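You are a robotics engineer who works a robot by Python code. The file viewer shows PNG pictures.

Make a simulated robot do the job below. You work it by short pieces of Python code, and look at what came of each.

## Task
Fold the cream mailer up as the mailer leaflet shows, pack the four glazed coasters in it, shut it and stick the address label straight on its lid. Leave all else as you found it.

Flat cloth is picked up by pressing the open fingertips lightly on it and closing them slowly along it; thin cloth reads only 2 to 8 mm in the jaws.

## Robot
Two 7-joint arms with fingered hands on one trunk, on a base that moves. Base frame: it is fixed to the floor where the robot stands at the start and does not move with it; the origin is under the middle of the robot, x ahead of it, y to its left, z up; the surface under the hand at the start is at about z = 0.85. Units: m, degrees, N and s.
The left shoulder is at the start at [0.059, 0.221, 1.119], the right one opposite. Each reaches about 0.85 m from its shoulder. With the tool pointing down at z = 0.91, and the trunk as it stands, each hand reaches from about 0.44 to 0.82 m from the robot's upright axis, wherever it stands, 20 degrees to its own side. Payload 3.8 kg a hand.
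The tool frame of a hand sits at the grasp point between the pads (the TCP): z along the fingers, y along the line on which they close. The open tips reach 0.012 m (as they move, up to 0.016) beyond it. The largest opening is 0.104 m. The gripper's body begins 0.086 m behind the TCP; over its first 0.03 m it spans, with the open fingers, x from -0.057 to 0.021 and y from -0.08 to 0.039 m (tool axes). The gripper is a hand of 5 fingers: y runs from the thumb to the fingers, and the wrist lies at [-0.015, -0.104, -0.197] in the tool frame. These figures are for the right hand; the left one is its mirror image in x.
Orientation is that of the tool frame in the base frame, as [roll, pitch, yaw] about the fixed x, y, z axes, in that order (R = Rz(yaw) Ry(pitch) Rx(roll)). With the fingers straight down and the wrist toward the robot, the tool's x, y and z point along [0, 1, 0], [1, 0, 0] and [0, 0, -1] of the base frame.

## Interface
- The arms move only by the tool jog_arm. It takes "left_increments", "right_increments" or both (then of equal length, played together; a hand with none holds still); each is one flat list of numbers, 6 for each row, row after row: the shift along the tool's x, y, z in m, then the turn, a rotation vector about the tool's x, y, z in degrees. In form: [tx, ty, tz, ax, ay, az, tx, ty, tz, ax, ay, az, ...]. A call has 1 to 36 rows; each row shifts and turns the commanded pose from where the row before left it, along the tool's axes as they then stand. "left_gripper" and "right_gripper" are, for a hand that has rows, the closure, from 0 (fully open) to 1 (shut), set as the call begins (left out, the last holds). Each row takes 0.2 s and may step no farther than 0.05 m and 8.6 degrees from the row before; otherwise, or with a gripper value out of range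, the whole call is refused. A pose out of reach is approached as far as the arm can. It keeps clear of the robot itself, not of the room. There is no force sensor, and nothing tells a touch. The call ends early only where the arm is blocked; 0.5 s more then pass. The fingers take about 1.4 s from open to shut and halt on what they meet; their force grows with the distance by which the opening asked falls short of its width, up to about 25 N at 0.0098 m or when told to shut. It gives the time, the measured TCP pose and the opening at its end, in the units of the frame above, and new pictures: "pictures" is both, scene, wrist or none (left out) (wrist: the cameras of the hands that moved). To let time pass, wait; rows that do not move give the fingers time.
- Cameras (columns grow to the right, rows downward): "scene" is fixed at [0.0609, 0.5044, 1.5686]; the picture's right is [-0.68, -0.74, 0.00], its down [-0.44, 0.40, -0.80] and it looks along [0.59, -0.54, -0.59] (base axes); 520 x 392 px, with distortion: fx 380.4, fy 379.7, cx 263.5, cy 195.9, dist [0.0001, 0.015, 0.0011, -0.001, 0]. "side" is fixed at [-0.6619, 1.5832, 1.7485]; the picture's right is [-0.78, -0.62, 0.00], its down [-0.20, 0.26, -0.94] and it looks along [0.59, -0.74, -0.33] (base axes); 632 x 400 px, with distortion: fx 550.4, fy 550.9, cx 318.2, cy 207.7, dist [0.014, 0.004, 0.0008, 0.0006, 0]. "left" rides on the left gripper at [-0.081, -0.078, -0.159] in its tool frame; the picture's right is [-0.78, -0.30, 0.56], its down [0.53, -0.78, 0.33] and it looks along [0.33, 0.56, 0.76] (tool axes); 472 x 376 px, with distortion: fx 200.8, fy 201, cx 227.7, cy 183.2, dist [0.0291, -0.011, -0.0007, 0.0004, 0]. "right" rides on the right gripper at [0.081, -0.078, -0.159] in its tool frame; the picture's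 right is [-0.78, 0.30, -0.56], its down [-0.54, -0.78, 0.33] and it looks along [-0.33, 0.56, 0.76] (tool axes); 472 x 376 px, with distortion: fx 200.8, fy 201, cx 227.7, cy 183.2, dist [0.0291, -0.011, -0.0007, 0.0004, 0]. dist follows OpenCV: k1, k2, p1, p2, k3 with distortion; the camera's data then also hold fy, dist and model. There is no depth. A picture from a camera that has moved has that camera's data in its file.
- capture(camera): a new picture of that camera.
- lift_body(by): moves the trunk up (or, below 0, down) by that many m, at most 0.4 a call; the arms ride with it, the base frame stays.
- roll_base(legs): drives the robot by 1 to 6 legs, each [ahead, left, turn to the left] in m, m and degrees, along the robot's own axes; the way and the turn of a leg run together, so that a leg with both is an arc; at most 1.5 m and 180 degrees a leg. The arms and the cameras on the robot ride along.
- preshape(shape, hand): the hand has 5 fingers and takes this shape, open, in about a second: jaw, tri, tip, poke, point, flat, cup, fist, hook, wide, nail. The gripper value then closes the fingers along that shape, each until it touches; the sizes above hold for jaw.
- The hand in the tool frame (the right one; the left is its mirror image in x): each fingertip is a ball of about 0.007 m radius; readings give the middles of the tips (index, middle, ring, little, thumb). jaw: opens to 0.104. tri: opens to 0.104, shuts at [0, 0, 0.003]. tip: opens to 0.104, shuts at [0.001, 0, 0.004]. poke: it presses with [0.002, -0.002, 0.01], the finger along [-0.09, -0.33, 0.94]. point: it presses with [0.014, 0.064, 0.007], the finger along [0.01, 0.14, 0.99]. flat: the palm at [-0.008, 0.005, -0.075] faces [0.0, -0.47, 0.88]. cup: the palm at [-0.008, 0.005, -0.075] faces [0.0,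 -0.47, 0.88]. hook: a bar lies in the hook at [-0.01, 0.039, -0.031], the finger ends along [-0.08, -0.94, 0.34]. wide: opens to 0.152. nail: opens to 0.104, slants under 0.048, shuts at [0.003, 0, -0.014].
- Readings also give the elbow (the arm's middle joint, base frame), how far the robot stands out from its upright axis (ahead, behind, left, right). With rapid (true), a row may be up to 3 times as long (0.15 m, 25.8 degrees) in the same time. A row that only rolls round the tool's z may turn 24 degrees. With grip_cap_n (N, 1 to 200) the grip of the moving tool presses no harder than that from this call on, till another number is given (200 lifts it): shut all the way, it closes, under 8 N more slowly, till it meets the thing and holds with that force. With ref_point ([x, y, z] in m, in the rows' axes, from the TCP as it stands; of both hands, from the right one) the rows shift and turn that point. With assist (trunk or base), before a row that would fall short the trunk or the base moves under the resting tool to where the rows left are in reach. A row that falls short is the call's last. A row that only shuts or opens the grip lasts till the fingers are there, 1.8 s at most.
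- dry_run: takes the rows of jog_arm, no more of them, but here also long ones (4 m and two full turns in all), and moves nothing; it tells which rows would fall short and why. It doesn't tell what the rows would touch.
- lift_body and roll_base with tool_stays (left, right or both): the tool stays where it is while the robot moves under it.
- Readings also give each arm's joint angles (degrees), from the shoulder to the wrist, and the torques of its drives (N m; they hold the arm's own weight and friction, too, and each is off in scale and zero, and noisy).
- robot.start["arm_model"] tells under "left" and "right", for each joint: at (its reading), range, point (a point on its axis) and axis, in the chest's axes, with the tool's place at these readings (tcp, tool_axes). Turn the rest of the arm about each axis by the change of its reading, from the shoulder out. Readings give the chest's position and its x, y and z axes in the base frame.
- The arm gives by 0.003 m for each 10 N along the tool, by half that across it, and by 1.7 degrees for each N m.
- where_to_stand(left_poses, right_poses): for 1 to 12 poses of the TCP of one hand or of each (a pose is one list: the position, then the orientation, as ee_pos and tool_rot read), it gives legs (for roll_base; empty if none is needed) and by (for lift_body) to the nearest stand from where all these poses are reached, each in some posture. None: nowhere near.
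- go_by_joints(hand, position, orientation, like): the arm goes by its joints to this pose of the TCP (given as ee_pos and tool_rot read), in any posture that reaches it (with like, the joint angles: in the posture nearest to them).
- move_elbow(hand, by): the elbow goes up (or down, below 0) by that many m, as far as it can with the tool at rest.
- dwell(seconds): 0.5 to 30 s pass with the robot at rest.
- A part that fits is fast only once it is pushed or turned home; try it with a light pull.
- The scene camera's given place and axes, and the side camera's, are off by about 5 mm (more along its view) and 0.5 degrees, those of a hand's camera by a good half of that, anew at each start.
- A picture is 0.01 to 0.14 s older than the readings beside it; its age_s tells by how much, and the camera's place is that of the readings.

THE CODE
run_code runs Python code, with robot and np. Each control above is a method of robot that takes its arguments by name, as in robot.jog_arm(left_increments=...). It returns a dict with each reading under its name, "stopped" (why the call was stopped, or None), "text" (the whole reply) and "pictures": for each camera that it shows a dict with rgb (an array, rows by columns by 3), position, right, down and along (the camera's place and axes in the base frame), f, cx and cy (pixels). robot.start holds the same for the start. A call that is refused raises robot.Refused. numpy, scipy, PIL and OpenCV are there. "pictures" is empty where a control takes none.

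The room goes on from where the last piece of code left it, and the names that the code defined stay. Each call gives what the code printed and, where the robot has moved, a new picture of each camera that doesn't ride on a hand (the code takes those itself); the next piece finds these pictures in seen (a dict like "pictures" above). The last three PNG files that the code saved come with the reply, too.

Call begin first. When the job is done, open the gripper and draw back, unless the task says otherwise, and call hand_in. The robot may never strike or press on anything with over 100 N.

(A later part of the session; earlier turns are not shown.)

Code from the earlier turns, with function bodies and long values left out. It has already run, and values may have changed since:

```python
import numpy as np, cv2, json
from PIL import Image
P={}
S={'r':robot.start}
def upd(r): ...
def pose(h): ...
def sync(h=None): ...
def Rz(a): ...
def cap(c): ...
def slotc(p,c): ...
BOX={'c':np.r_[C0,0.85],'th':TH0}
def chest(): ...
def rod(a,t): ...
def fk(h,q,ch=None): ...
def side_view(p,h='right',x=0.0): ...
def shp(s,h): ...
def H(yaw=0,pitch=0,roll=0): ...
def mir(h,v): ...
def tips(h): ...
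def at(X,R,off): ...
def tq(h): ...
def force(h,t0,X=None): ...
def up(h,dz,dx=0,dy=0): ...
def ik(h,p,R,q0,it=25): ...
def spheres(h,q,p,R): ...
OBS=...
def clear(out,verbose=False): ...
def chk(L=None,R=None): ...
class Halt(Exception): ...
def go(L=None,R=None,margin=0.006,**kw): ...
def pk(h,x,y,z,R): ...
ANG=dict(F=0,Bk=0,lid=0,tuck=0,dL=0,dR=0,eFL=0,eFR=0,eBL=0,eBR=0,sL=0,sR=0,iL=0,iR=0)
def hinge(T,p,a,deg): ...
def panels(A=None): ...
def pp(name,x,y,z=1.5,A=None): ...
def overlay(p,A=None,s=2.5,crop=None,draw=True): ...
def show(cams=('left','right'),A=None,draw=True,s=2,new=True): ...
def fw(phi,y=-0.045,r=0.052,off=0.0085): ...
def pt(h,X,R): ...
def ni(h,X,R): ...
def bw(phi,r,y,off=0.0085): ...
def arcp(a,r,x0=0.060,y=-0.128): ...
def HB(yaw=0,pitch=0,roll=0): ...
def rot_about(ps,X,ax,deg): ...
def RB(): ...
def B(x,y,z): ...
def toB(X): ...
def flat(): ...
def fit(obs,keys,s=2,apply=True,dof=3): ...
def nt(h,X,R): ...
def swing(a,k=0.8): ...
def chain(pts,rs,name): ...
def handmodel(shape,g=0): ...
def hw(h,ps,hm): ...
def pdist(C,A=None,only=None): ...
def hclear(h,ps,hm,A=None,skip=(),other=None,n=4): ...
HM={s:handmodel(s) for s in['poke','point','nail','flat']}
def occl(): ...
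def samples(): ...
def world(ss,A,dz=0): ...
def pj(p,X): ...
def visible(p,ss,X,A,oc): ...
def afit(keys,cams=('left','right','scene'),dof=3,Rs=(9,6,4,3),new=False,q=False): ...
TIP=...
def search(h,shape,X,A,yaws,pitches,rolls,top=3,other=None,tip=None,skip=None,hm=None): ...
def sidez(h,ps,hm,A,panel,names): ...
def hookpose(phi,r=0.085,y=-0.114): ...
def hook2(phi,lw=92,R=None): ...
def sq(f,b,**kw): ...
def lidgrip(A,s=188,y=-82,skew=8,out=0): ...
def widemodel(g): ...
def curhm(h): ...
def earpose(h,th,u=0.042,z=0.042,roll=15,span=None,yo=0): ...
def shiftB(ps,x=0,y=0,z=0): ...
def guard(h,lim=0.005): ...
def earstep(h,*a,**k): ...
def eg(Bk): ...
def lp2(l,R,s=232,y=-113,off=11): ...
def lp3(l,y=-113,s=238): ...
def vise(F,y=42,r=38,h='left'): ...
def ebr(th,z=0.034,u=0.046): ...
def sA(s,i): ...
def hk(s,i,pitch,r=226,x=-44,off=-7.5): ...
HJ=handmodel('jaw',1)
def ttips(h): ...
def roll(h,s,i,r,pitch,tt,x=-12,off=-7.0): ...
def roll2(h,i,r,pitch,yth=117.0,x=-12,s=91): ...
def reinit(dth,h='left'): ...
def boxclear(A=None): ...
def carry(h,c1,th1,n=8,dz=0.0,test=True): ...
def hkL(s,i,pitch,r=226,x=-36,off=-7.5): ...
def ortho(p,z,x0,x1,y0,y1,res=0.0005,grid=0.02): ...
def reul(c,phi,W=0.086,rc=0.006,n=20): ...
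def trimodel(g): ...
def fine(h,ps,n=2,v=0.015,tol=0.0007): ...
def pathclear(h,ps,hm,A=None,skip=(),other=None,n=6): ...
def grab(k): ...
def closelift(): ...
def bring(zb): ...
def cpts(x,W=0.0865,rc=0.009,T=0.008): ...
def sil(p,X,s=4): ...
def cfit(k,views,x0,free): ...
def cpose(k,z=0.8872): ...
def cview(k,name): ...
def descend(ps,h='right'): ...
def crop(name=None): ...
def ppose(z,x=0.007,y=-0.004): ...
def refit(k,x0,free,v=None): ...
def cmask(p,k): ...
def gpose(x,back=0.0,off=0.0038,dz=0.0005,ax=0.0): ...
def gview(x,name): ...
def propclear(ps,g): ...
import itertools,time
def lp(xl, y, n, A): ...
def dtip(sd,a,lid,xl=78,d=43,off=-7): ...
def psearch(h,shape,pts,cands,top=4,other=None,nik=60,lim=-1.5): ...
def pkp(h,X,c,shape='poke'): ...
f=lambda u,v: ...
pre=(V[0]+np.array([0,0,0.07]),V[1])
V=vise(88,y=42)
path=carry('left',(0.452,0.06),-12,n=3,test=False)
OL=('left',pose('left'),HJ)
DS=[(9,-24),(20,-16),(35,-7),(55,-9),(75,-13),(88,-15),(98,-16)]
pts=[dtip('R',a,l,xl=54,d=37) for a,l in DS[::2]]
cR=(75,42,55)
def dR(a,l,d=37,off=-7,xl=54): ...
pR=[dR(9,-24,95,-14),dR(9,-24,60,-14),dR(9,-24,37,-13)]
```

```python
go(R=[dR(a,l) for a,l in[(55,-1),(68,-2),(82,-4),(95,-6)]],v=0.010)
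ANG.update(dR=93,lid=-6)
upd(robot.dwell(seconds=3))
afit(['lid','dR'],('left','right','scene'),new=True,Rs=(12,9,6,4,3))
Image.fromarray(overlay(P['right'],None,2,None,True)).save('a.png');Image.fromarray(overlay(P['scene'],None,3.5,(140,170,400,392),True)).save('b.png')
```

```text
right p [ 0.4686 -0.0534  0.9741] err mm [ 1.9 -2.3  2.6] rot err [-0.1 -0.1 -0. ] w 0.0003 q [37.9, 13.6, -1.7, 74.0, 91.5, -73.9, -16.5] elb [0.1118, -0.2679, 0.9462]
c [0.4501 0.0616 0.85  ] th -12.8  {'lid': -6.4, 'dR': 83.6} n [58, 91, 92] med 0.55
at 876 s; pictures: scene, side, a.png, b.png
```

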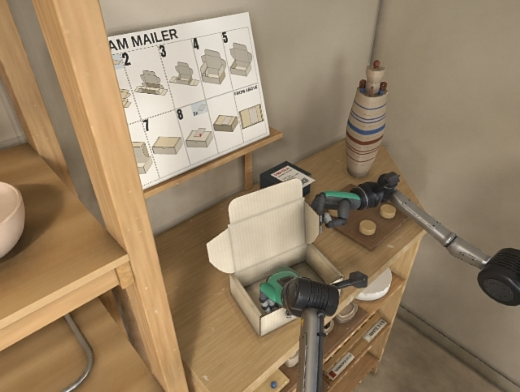

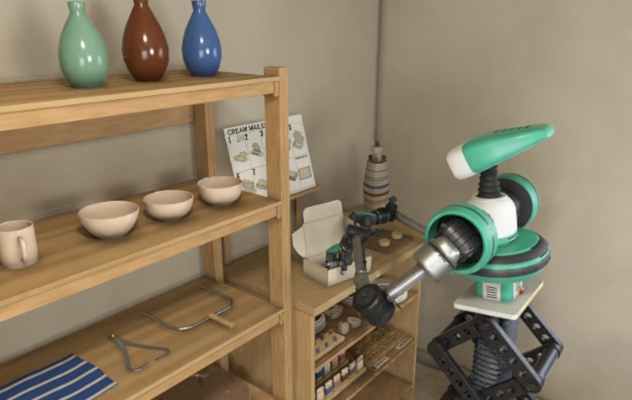

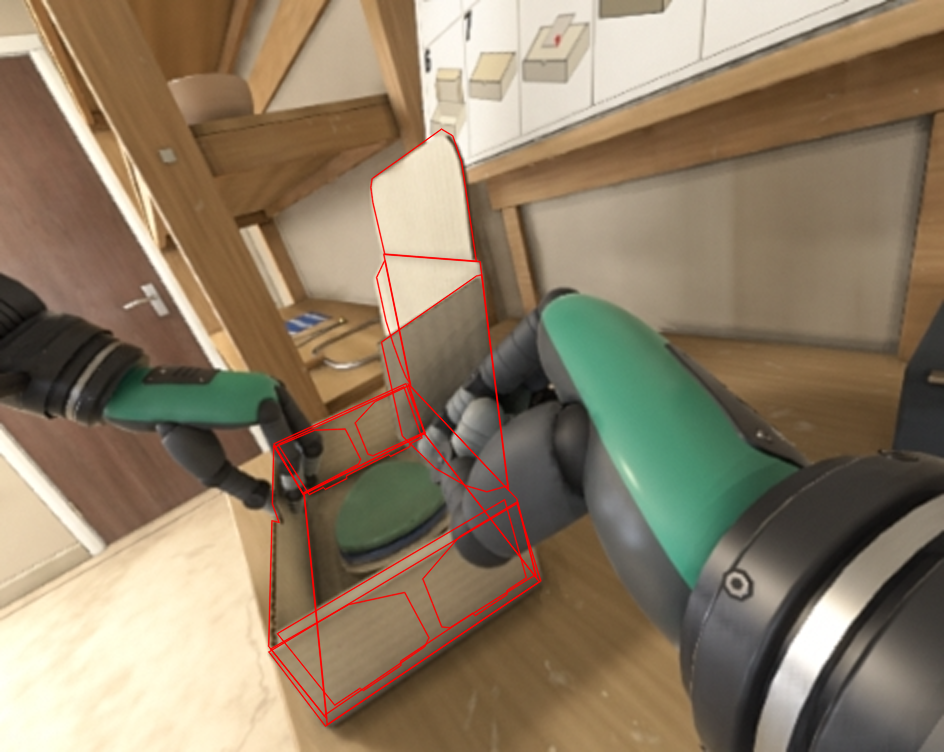

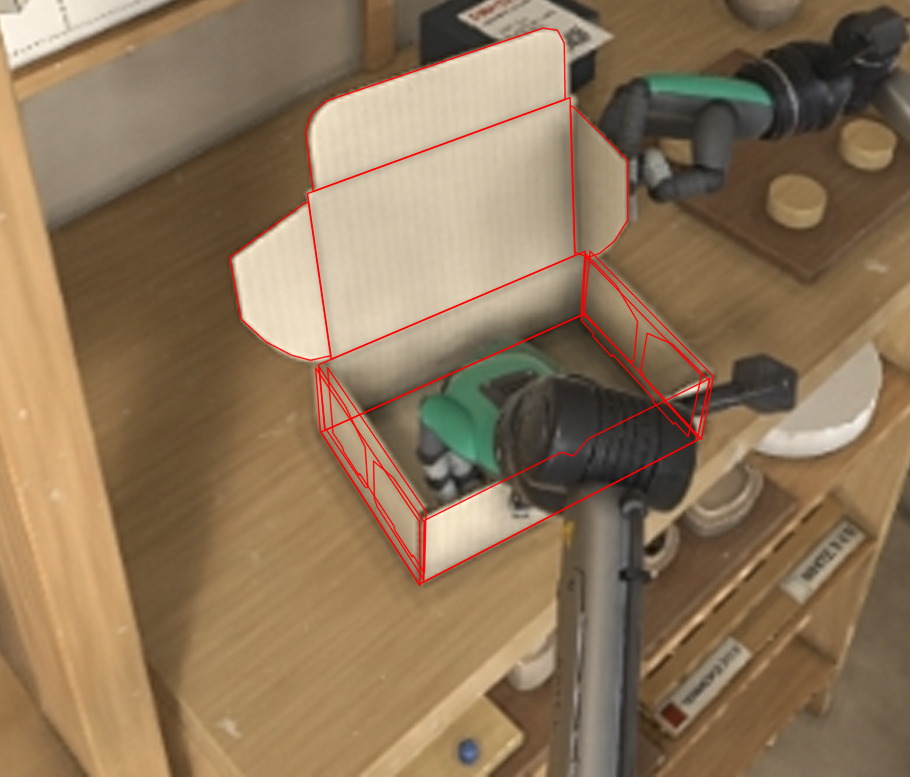

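```python
go(R=dR(104,-6),v=0.008);upd(robot.dwell(seconds=4))
ANG.update(dR=95);afit(['lid','dR'],('left','right','scene'),new=True)
go(R=[dR(80,-8),dR(55,-10),dR(50,-10,45,-35)],v=0.02)
upd(robot.dwell(seconds=1))
ANG.update(dR=66,lid=-13);afit(['lid','dR'],('left','right','scene'),new=True,Rs=(12,9,6,4,3))
show(('right','scene'),new=False)
```

```text
right p [ 0.4682 -0.0468  0.9718] err mm [ 0.8 -2.4  0.3] rot err [ 0.1 -0.   0.2] w 0.0003 q [37.8, 13.0, -2.2, 74.1, 91.0, -73.3, -16.3] elb [0.1101, -0.2623, 0.9462]
c [0.4494 0.0616 0.85  ] th -12.6  {'lid': -9.2, 'dR': 90.0} n [59, 92, 93] med 0.48
right p [ 0.4853 -0.1075  0.9686] err mm [ 1.1 -0.3  1. ] rot err [-0.1 -0.1 -0.1] w 0.0003 q [42.8, 17.1, 1.2, 63.5, 94.6, -79.4, -22.0] elb [0.1277, -0.2828, 0.9639]
c [0.4496 0.0615 0.85  ] th -12.7  {'lid': -9.4, 'dR': 66.7} n [58, 93, 92] med 0.45
at 883 s; pictures: scene, side, v0_right.png, v1_scene.png
```

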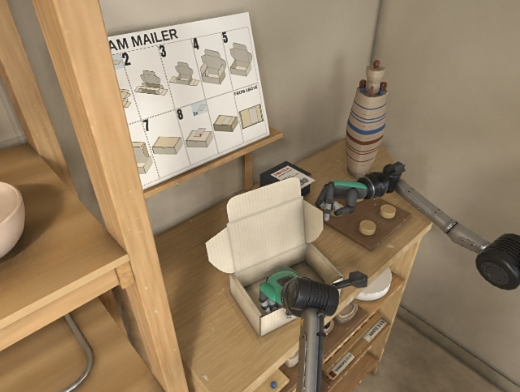

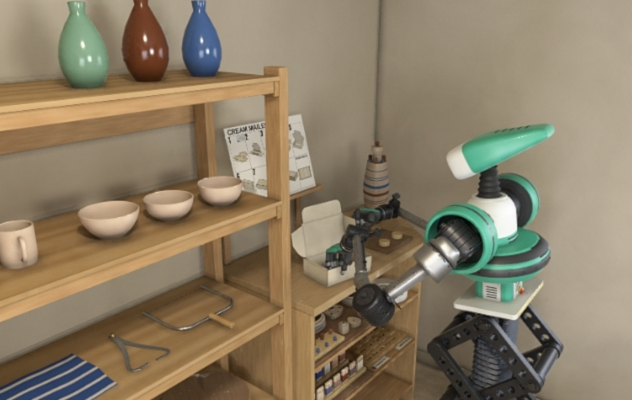

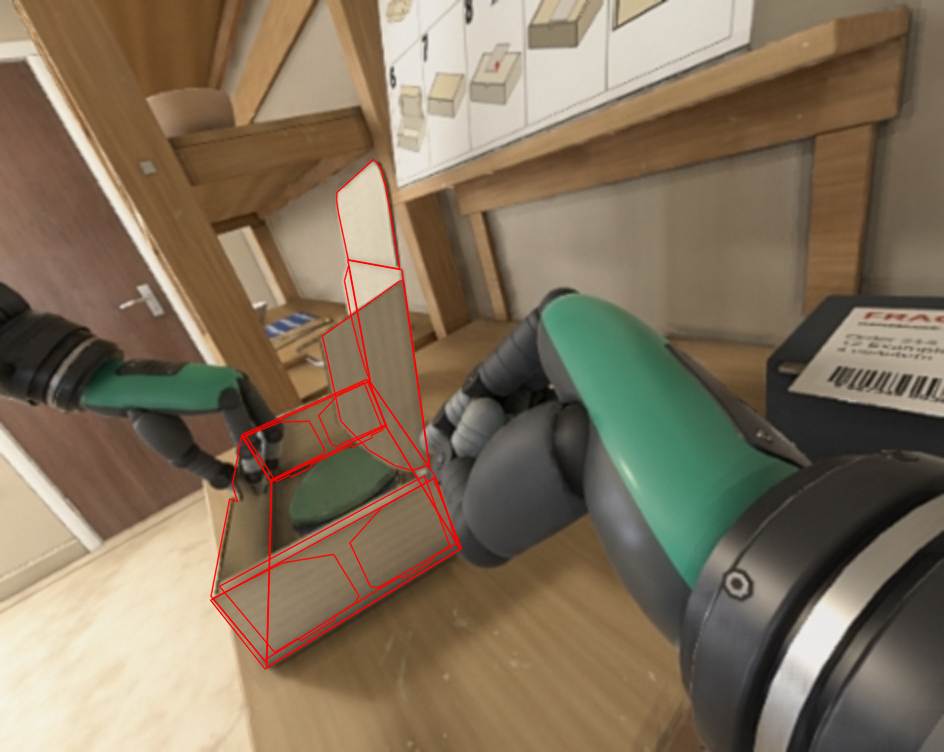

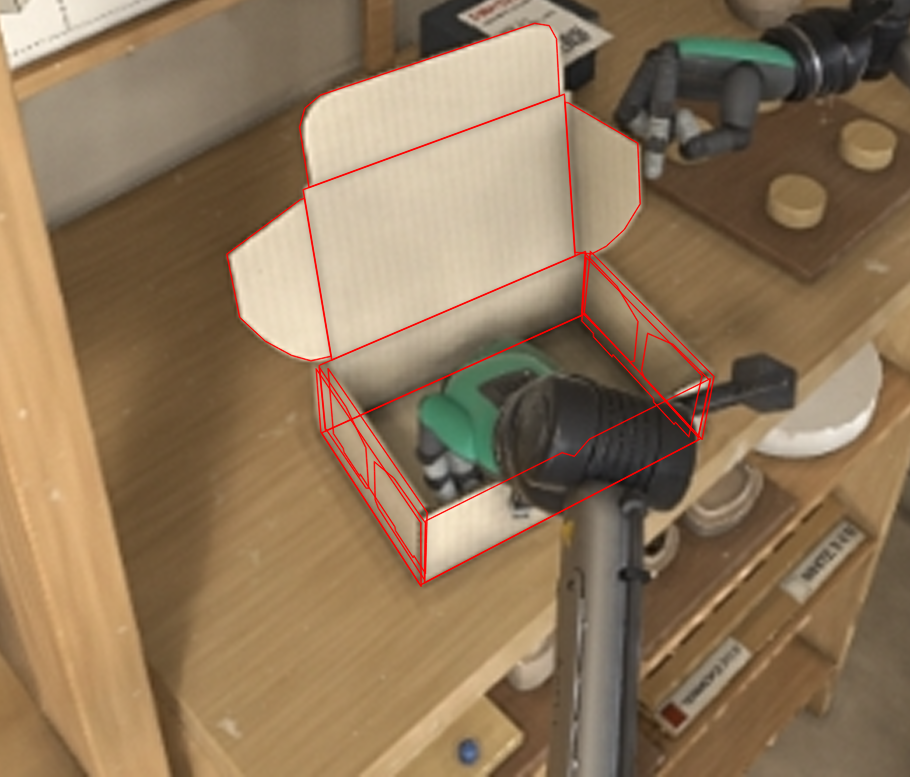

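```python
go(R=[(np.array([0.44,-0.19,1.0]),HB(*cR)),(np.array([0.37,-0.23,1.02]),H(40,10))],v=0.05,w=8)
shp('jaw','right');go(gr=0.72)
c0=dict(c=BOX['c'].copy(),th=BOX['th'])
BOX['c']=np.array([0.46,-0.045,0.85]);BOX['th']=24.
cL=(-75,42,-55)
def dL(a,l,d=37,off=-7,xl=54): return pkp('left',dtip('L',a,l,d=d,off=off,xl=xl)[0],cL)
for a in[(0,-9,80,-14),(0,-9,37,-13),(40,12,37,-7),(100,5,37,-7)]:
    ps=dL(*a);q,e=ik('left',*ps,[45,15,0,55,95,-76,-28],60);print(np.round(ps[0],3),hclear('left',ps,HM['poke'],dict(dL=a[0],lid=a[1]),('indtip','ind2'),None,3),np.round(q),e)
BOX.update(c0)
go(L=up('left',0.003),v=0.01)
path=carry('left',(0.46,-0.045),26,n=6);print(chk(L=path))
go(L=path,v=0.015,w=3)
BOX['c']=np.array([0.46,-0.045,0.85]);BOX['th']=24.
go(gl=0.7,cap=25);go(L=up('left',0.075),v=0.03)
afit(['lid','dR'],('left','right','scene'),new=True,Rs=(16,12,9,6,4,3))
show(('right','scene'),new=False)
```

```text
right p [ 0.3709 -0.2297  1.0198] err mm [ 0.9  0.3 -0.2] rot err [-0.1 -0.1  0. ] w 0.0003 q [23.7, 48.1, 6.1, 119.8, 71.6, -83.6, -10.9] elb [0.0294, -0.4227, 1.0009]
right p [ 0.3712 -0.2299  1.0196] err mm [ 1.2  0.1 -0.4] rot err [ 0.1 -0.1 -0.1] w 0.0276 q [23.8, 48.0, 6.1, 119.6, 71.8, -83.7, -11.0] elb [0.0292, -0.4186, 0.9963]
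[0.474 0.159 0.962] [(-27.1, 'shelf', 'flange'), (34.6, 'dL', 'ind1'), (83.7, 'lid', 'ind1')] [ 36.  16.   0.  74.  92. -69. -17.] 2.731748476074888e-06
[0.491 0.119 0.963] [(-18.8, 'shelf', 'flange'), (5.5, 'dL', 'th2'), (43.3, 'lid', 'ind1')] [ 38.  12.  -3.  72.  89. -66. -17.] 3.6518873796792054e-06
[0.446 0.095 0.963] [(15.4, 'dL', 'th2'), (29.7, 'shelf', 'flange'), (33.8, 'lid', 'ind1')] [ 29.  12.  -4.  87.  86. -63. -10.] 2.5575498061721973e-06
[0.445 0.06  0.965] [(4.2, 'dL', 'ind1'), (5.6, 'lid', 'mid1'), (39.8, 'sL', 'lit1')] [ 29.  10.  -7.  88.  83. -60.  -8.] 1.1694620461241682e-05
left p [0.3977 0.1159 0.8935] err mm [ 0.4 -0.   0.8] rot err [-0.3  0.2 -0.1] w 0.0002 q [43.7, 37.0, -44.8, 113.1, 35.1, -73.2, 29.0] elb [0.077, 0.405, 0.9906]
0.17 [(130, 'tuck', 'ledge'), (134, 'floor', 'coasters'), (134, 'sR', 'coasters')]
0.33 [(123, 'floor', 'coasters'), (123, 'sR', 'coasters'), (126, 'Bk', 'coasters')]
0.5 [(98, 'floor', 'coasters'), (98, 'sR', 'coasters'), (101, 'F', 'coasters')]
0.67 [(75, 'floor', 'coasters'), (75, 'sR', 'coasters'), (78, 'F', 'coasters')]
0.83 [(54, 'floor', 'coasters'), (54, 'sR', 'coasters'), (57, 'F', 'coasters')]
1.0 [(34, 'floor', 'coasters'), (34, 'sR', 'coasters'), (36, 'F', 'coasters')]
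{} {'left': array([  50.,    1.,  -60.,   94.,   -2., -104.,   70.])}
{'left shelf': (0.171, 0, 'wrist'), 'left ledge': (0.28, 0, 'palm'), 'left leaflet': (0.304, 0, 'palm'), 'left beam': (0.359, 0, 'palm'), 'left wall': (0.382, 0, 'palm'), 'left table': (0.104, 0, 'palm'), 'left disp': (0.265, 11, 'palm'), 'left vase': (0.371, 11, 'cam'), 'left coasters': (0.164, 11, 'cam'), 'arms': (0.068, 11, 'cam-palm')}
left p [ 0.3859 -0.0358  0.8936] err mm [ 0.7 -0.6  0.9] rot err [-0.2 -0.1 -0.1] w 0.0002 q [50.0, 0.5, -59.2, 94.3, -1.6, -103.9, 70.1] elb [0.1289, 0.2209, 0.9733]
left p [ 0.385  -0.036   0.8927] err mm [-0.2 -0.8  0. ] rot err [-0.2  0.1 -0.2] w 0.0307 q [50.0, 0.5, -59.3, 94.2, -1.6, -103.7, 70.1] elb [0.1289, 0.2209, 0.9733]
left p [ 0.385  -0.0363  0.9682] err mm [-0.2 -1.1  0.5] rot err [-0.1  0.1 -0.1] w 0.0307 q [58.0, -1.5, -56.4, 96.6, 3.6, -112.1, 67.8] elb [0.1556, 0.2122, 1.0041]
c [ 0.459  -0.0456  0.85  ] th 25.6  {'lid': -9.1, 'dR': 66.1} n [81, 99, 129] med 0.51
at 895 s; pictures: scene, side, v0_right.png, v1_scene.png
```

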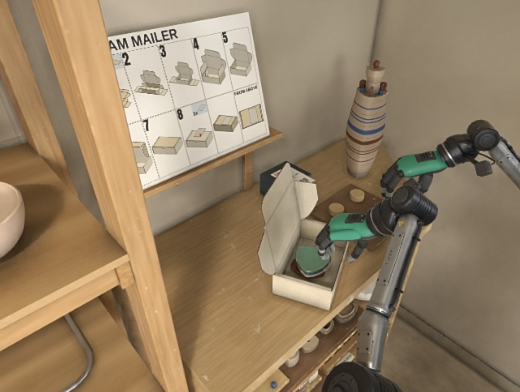

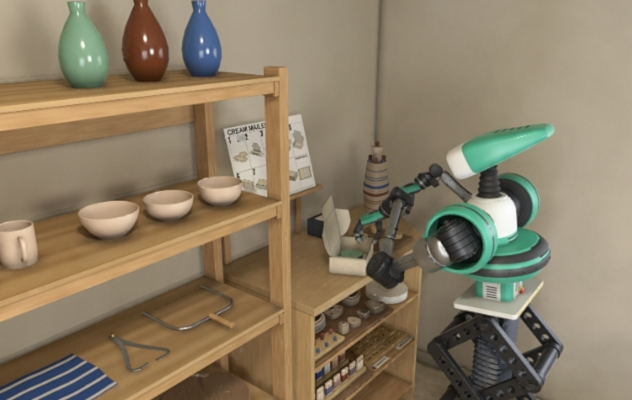

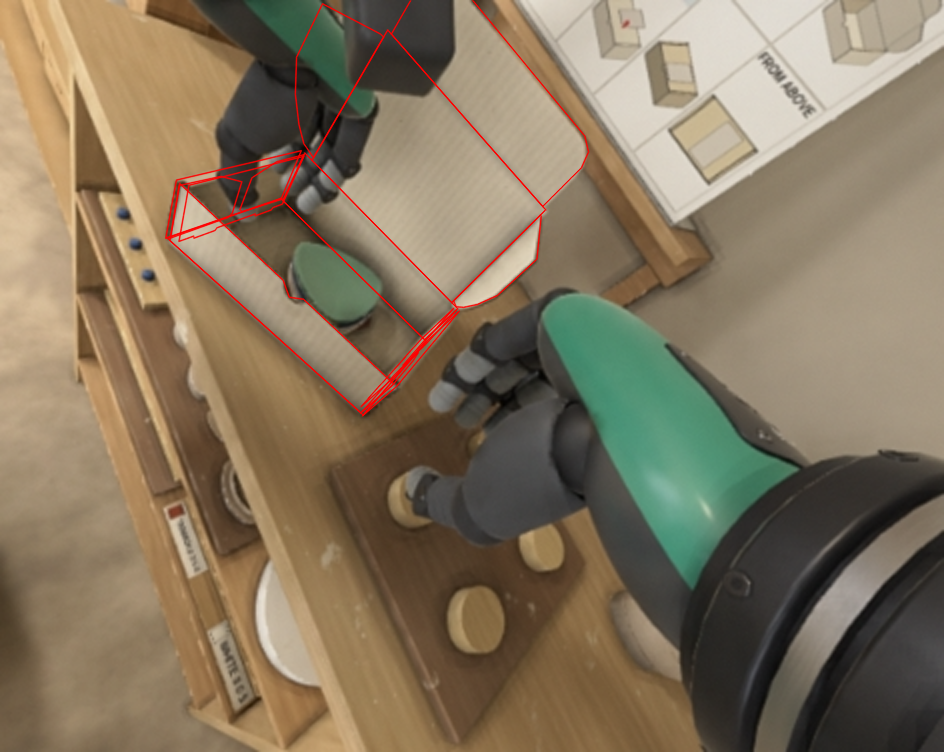

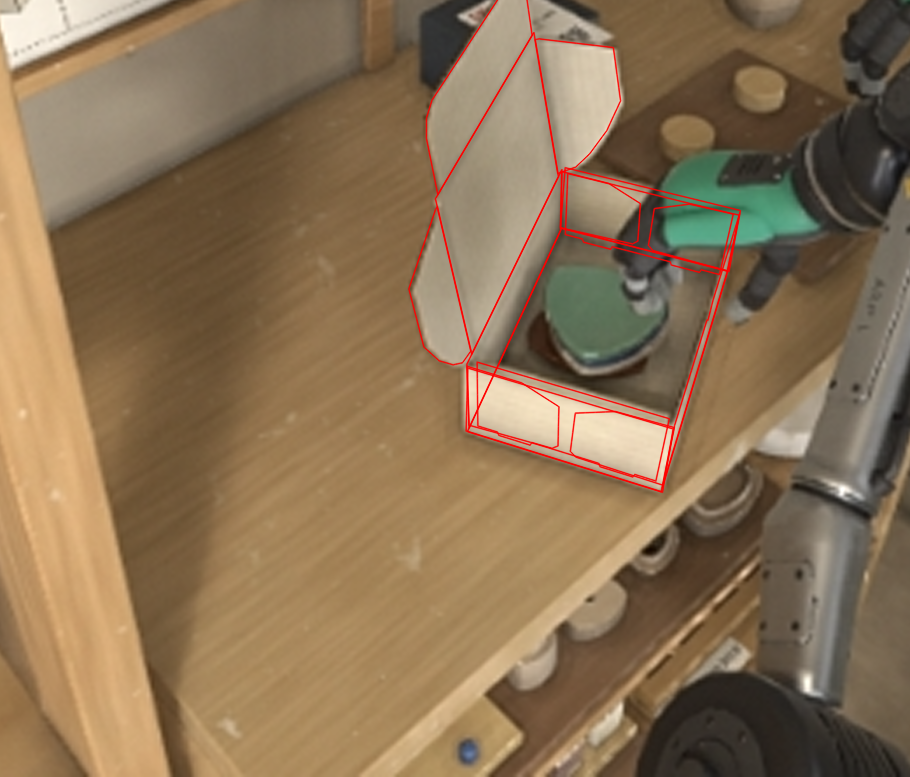

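```python
go(L=[(np.array([0.37,0.08,1.0]),H(-20,10)),(np.array([0.38,0.16,1.0]),H(-45,25))],v=0.05,w=8)
shp('poke','left')
V=vise(88,y=-42,h='right');V=(V[0],Rz(3)@V[1]);pre=(V[0]+np.array([0,0,0.07]),V[1])
print(hclear('right',V,handmodel('jaw',0.72),None,(),None,3))
go(R=pre,v=0.04,w=7);go(R=V,v=0.025);guard('right');go(gr=1,cap=25);upd(robot.dwell(seconds=2))
go(R=up('right',-0.003),v=0.01)
afit(['lid','dR','dL'],('left','right','scene'),new=True,Rs=(12,9,6,4,3))
OR=('right',pose('right'),HJ)
DSL=[(0,-9),(15,-2),(32,8),(50,12),(70,10),(88,7),(102,5)]
pts=[dtip('L',0,-9,xl=54,d=70,off=-13)]+[dtip('L',a,l,xl=54,d=37) for a,l in DSL[::2]]
def psearch2(h,shape,pts,cands,other,lim=-1.5,top=6,minobs=18):
    res=[];tip=mir(h,TIP[shape])
    for c in cands:
        R=HB(*c);m=(1e9,);mo=1e9
        for X,A in pts:
            ps=at(X,R,tip)
            if hclear(h,ps,HM[shape],A,('indtip',),other,1)[0][0]<lim: m=(-99,);break
            cl=hclear(h,ps,HM[shape],A,('indtip','ind2'),other,30);m=min(m,cl[0]);mo=min([mo]+[x[0] for x in cl if x[1] in OBS])
        if m[0]>-50 and mo>minobs:res.append((m[0],c,m,mo))
    res.sort(key=lambda t:-t[0]);k=0
    for m0,c,m,mo in res[:60]:
        ok=True;qs=[]
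        for X,A in (pts[0],pts[-1]):
            q,e=ik(h,*at(X,HB(*c),tip),S['r'][h+'_joint angles'],60);ok&=e<0.002 and 25<q[3]<138;qs.append(np.round(q).astype(int).tolist())
        if ok:
            print(h,shape,c,m,mo,qs);k+=1
            if k>=top:break
psearch2('left','poke',pts,[(-y,p,-r) for y,p,r in itertools.product((15,30,45,60,75,90),(-15,0,15,30,45,60),(0,20,40,55,70))],OR,minobs=25)
show(('left','scene'),new=False)
```

```text
left p [0.3801 0.1609 1.0003] err mm [0.1 0.9 0.3] rot err [-0.3  0.1 -0.3] w 0.0307 q [31.9, 54.7, -22.6, 121.4, 72.5, -49.9, -7.2] elb [0.0113, 0.471, 1.0247]
[(9.3, 'F', 'thtip'), (13.3, 'iR', 'lit2'), (16.9, 'eFR', 'littip')]
right p [ 0.4188 -0.1123  0.9637] err mm [ 0.2 -1.4  1. ] rot err [ 0.3 -0.2  0. ] w 0.0282 q [40.6, 35.2, -22.7, 111.0, 51.1, -82.3, 1.4] elb [0.1012, -0.3543, 0.9902]
right p [ 0.4194 -0.111   0.8935] err mm [ 0.8 -0.1  0.8] rot err [ 0.4 -0.2  0. ] w 0.0282 q [32.7, 35.5, -24.5, 108.7, 47.4, -72.9, -1.6] elb [0.0736, -0.3603, 0.968]
right p [ 0.4199 -0.1112  0.8931] err mm [ 1.3 -0.3  0.4] rot err [ 0.4 -0.2  0. ] w 0.0001 q [32.7, 35.4, -24.5, 108.6, 47.3, -72.9, -1.6] elb [0.0736, -0.3603, 0.968]
right p [ 0.4191 -0.1099  0.8934] err mm [0.5 1.  3.7] rot err [ 0.4 -0.5  0.1] w 0.0001 q [32.5, 35.5, -24.4, 108.6, 47.5, -72.6, -1.9] elb [0.0718, -0.3609, 0.9666]
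c [ 0.459  -0.0495  0.85  ] th 25.5  {'lid': -9.9, 'dR': 70.0, 'dL': 0.8} n [127, 56, 117] med 0.49
left poke (-75, 60, -55) (6.2, 'dL', 'th2') 36.7 [[22, 26, -13, 89, 112, -34, -24], [19, 22, -22, 99, 97, -23, -13]]
left poke (-60, 60, -70) (5.9, 'dL', 'ind1') 62.0 [[14, 27, -16, 101, 82, -13, 17], [9, 11, -17, 108, 47, -17, 36]]
left poke (-75, 60, -70) (5.8, 'dL', 'th2') 38.7 [[22, 27, -14, 90, 110, -33, -8], [19, 22, -21, 99, 93, -23, 5]]
left poke (-45, 45, -70) (5.7, 'dL', 'th2') 73.2 [[14, 24, -13, 104, 59, -21, 38], [9, 8, -16, 111, 34, -25, 47]]
left poke (-60, 45, -55) (5.7, 'dL', 'th2') 44.2 [[24, 33, -18, 96, 94, -30, -1], [21, 26, -24, 105, 66, -25, 22]]
left poke (-60, 45, -70) (5.3, 'dL', 'th2') 41.1 [[23, 30, -16, 93, 101, -31, 5], [20, 24, -23, 102, 76, -24, 25]]
at 906 s; pictures: scene, side, v0_left.png, v1_scene.png
```

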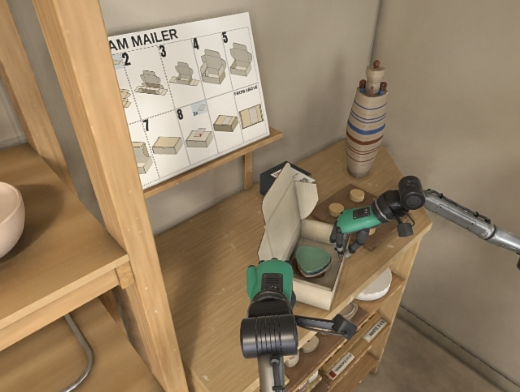

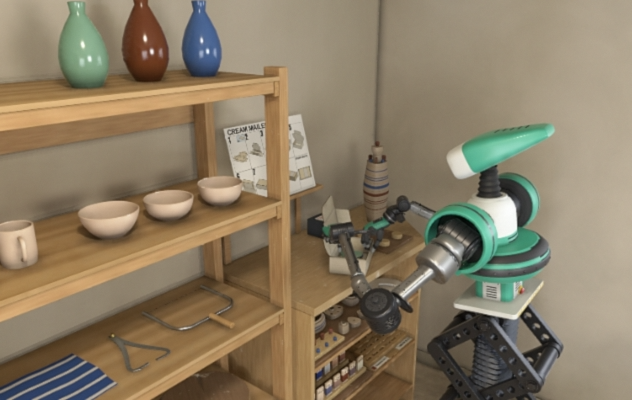

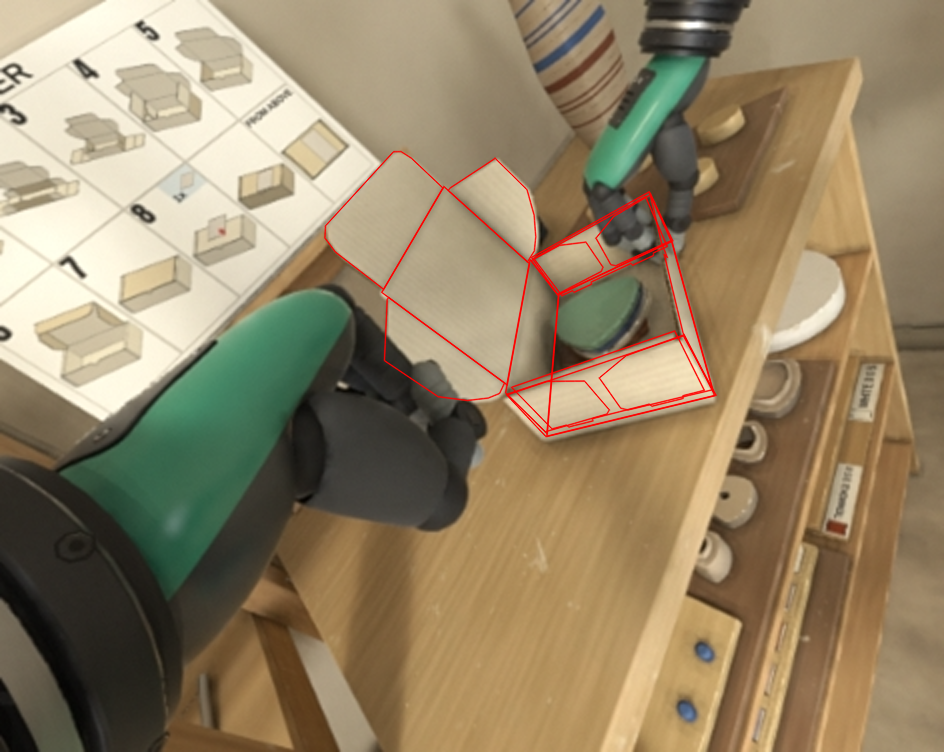

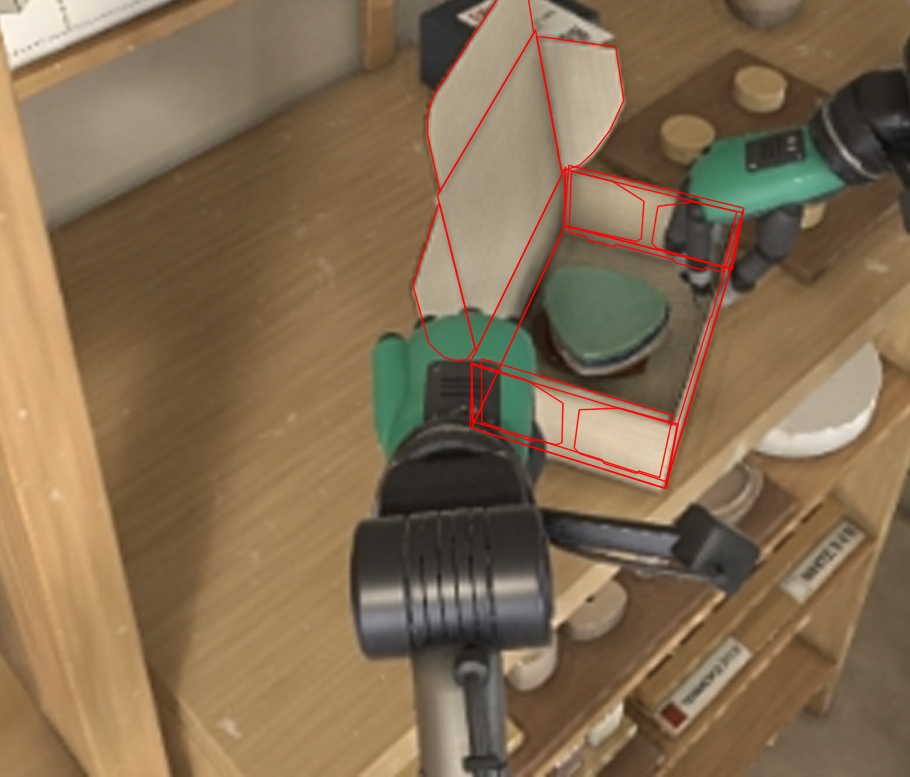

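```python
cL=(-58,50,-62)
pL=[(np.array([0.41,0.17,0.985]),HB(*cL)),dL(0,-9,75,-14),dL(0,-9,37,-13)]
print(pathclear('left',pL,HM['poke']),chk(L=pL))
go(L=pL,v=0.03,w=7,margin=0.015)
go(L=[dL(a,l) for a,l in DSL[:4]],v=0.010)
ANG.update(dL=45,lid=14,dR=67)
afit(['lid','dL'],('left','right','scene'),new=True,Rs=(12,9,6,4,3))
show(('left','right','scene'),new=False)
```

```text
{} {'left': array([ 23.,  28., -21.,  96.,  83., -20.,  12.])}
[(2.3, 'dL', 'th2'), (31.9, 'lid', 'indtip'), (57.7, 'shelf', 'flange')] {'left shelf': (0.058, 15, 'flange'), 'left ledge': (0.222, 17, 'palm'), 'left leaflet': (0.246, 17, 'palm'), 'left beam': (0.3, 17, 'palm'), 'left wall': (0.318, 17, 'palm'), 'left table': (0.062, 16, 'wrist'), 'left disp': (0.379, 17, 'palm'), 'left vase': (0.602, 17, 'palm'), 'left coasters': (0.387, 17, 'palm'), 'arms': (0.251, 0, 'palm-cam')}
left p [0.4833 0.1135 0.962 ] err mm [-0.5 -0.8 -0. ] rot err [ 0.1 -0.3 -0.1] w 0.0 q [22.8, 27.1, -20.4, 96.1, 83.6, -20.6, 11.1] elb [0.0102, 0.3641, 0.9306]
left p [0.436  0.0848 0.9613] err mm [ 0.3  0.8 -0.2] rot err [-0.2  0.  -0. ] w 0.0 q [13.8, 25.5, -19.1, 107.7, 65.3, -20.1, 25.8] elb [-0.0262, 0.3566, 0.9124]
c [ 0.4567 -0.048   0.85  ] th 27.5  {'lid': 9.4, 'dL': 51.4} n [98, 59, 117] med 0.53
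at 911 s; pictures: scene, side, v0_left.png, v1_right.png, v2_scene.png
```

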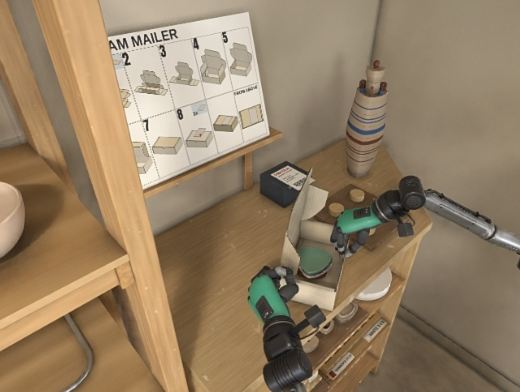

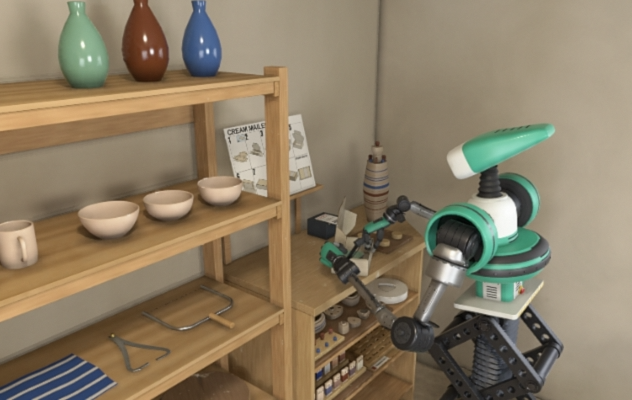

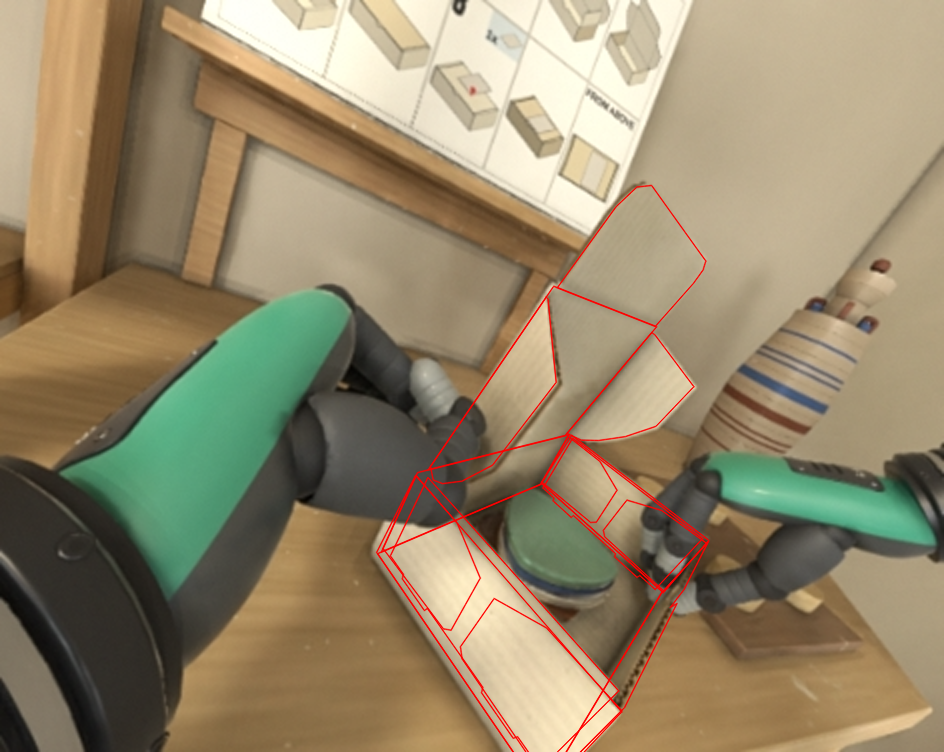

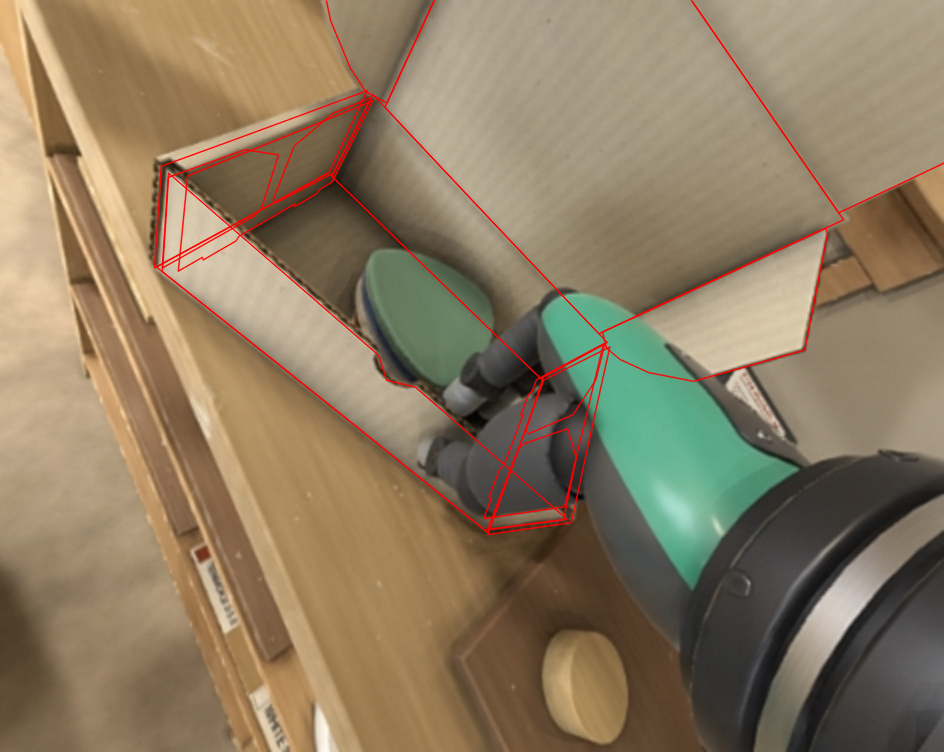

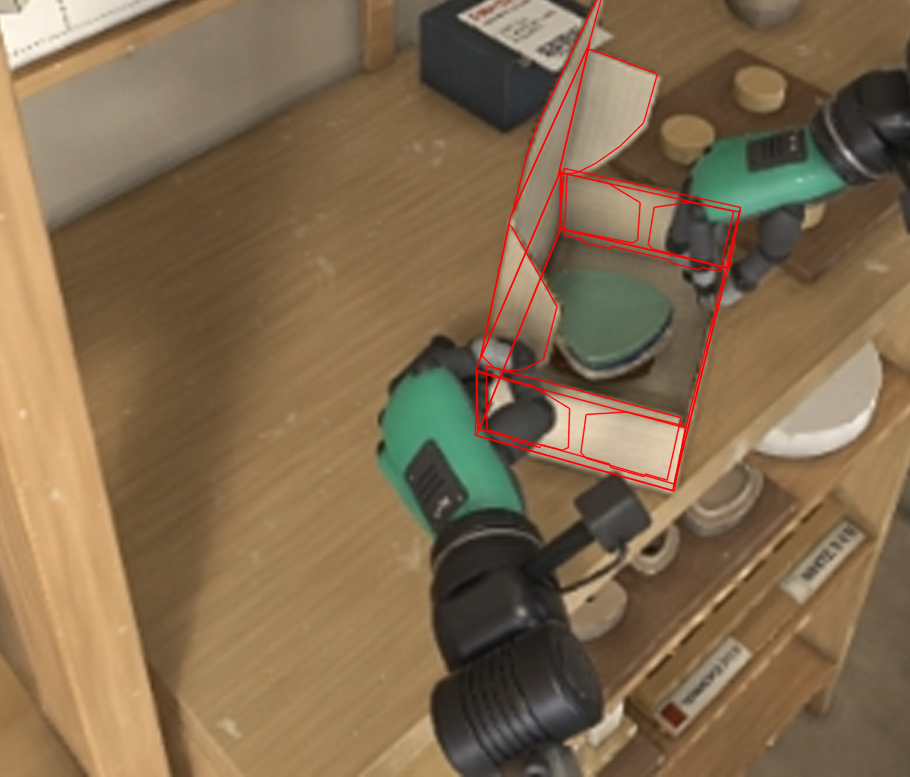

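```python
go(L=[dL(a,l) for a,l in[(58,9),(70,8),(84,6),(97,4)]],v=0.010)
upd(robot.dwell(seconds=4))
ANG.update(dL=92,lid=3)
afit(['lid','dL'],('left','right','scene'),new=True,Rs=(12,9,6,4,3))
show(('left','right','scene'),new=False)
```

```text
left p [0.4341 0.0569 0.9664] err mm [ 0.  -0.7  1.4] rot err [-0.2 -0.1  0.1] w 0.0 q [11.6, 16.5, -17.6, 109.7, 50.8, -23.4, 31.6] elb [-0.032, 0.3129, 0.8984]
c [ 0.4622 -0.0498  0.85  ] th 24.3  {'lid': -7.8, 'dL': 82.4} n [118, 61, 115] med 0.51
at 917 s; pictures: scene, side, v0_left.png, v1_right.png, v2_scene.png
```

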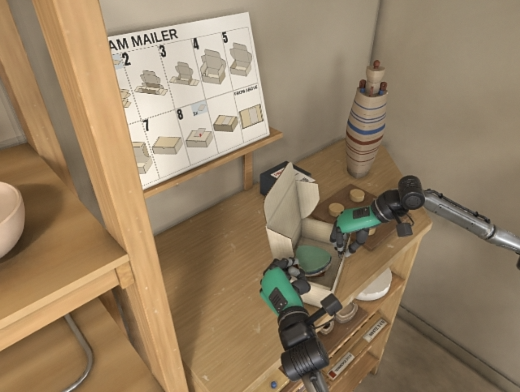

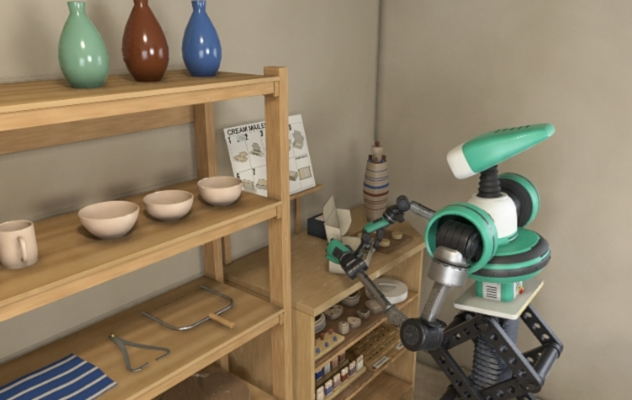

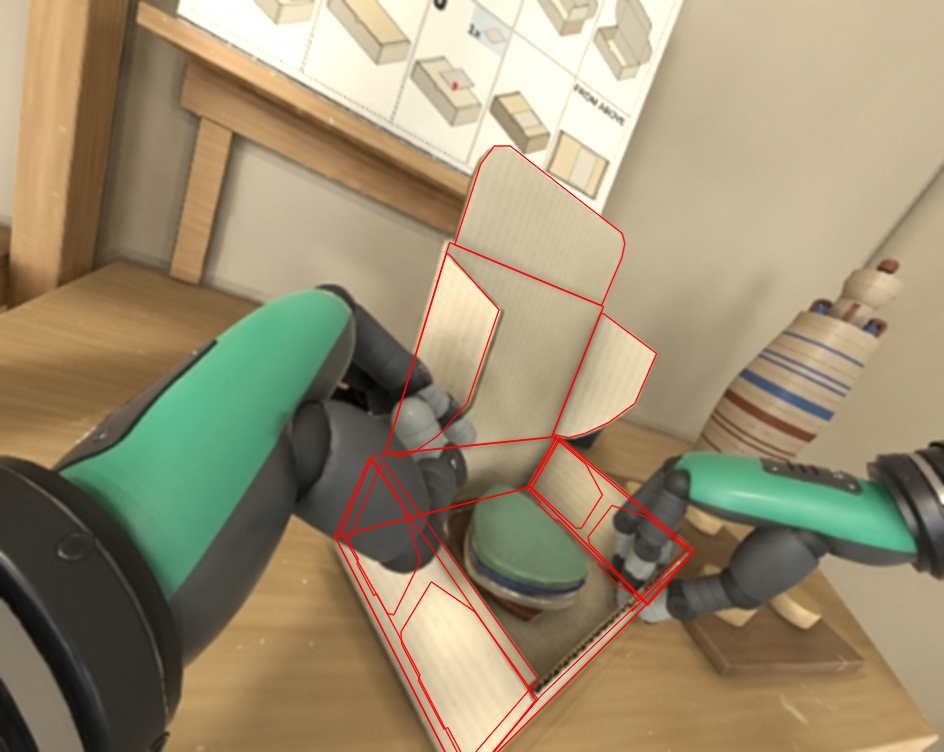

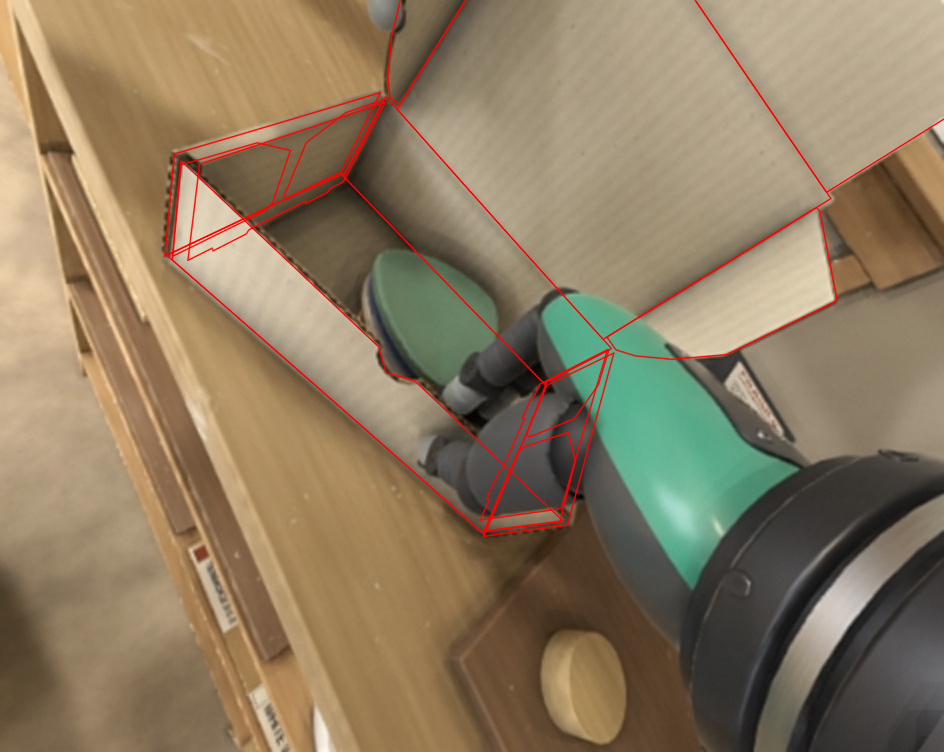

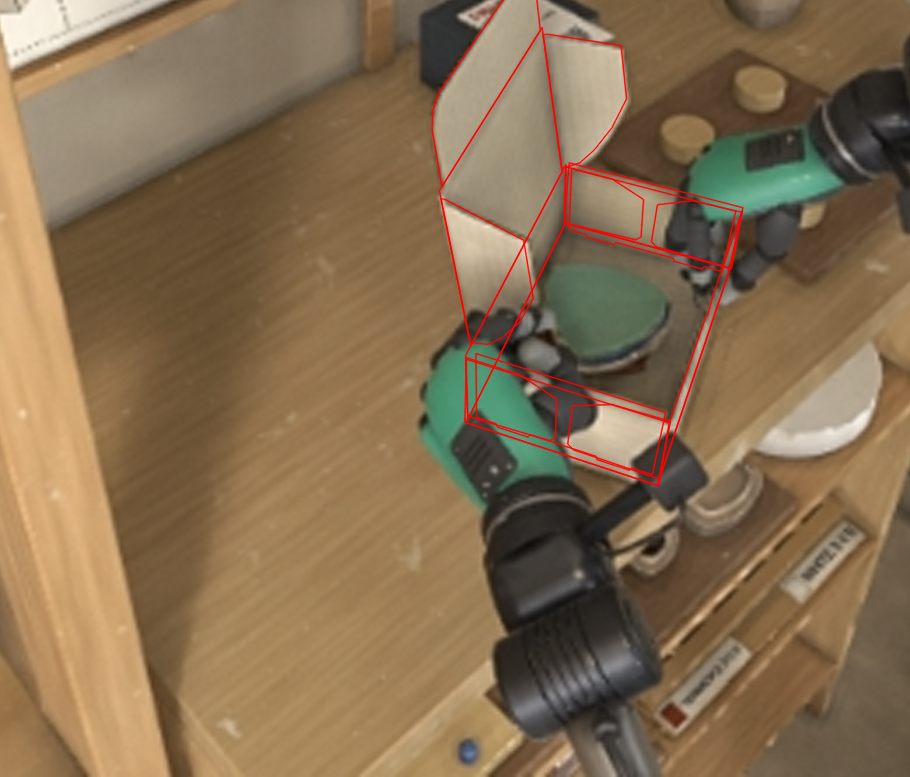

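```python
go(L=[dL(62,-8,50,-10),dL(60,-8,38,-10,xl=58)],v=0.012)
go(L=[dL(a,l,d=37,xl=58) for a,l in[(68,-7),(82,-7),(97,-8)]],v=0.010)
upd(robot.dwell(seconds=4))
ANG.update(dL=92,lid=-8)
afit(['lid','dL'],('left','right','scene'),new=True,Rs=(12,9,6,4,3))
Image.fromarray(overlay(P['left'],None,2,None,True)).save('a.png');Image.fromarray(overlay(P['scene'],None,3.5,(140,150,400,392),True)).save('b.png')
```

```text
left p [0.457  0.0898 0.9747] err mm [0.8 0.6 0.7] rot err [-0.2  0.1 -0. ] w 0.0 q [20.2, 28.5, -22.2, 103.9, 70.3, -19.6, 25.6] elb [0.0004, 0.3672, 0.9252]
left p [0.4572 0.06   0.9752] err mm [ 0.2 -2.1 -0.7] rot err [-0.2  0.1 -0. ] w 0.0 q [20.3, 23.0, -22.4, 104.0, 60.9, -21.5, 30.4] elb [0.005, 0.3468, 0.9152]
c [ 0.4637 -0.0509  0.85  ] th 25.3  {'lid': -16.8, 'dL': 81.2} n [113, 66, 122] med 0.50
at 923 s; pictures: scene, side, a.png, b.png
```

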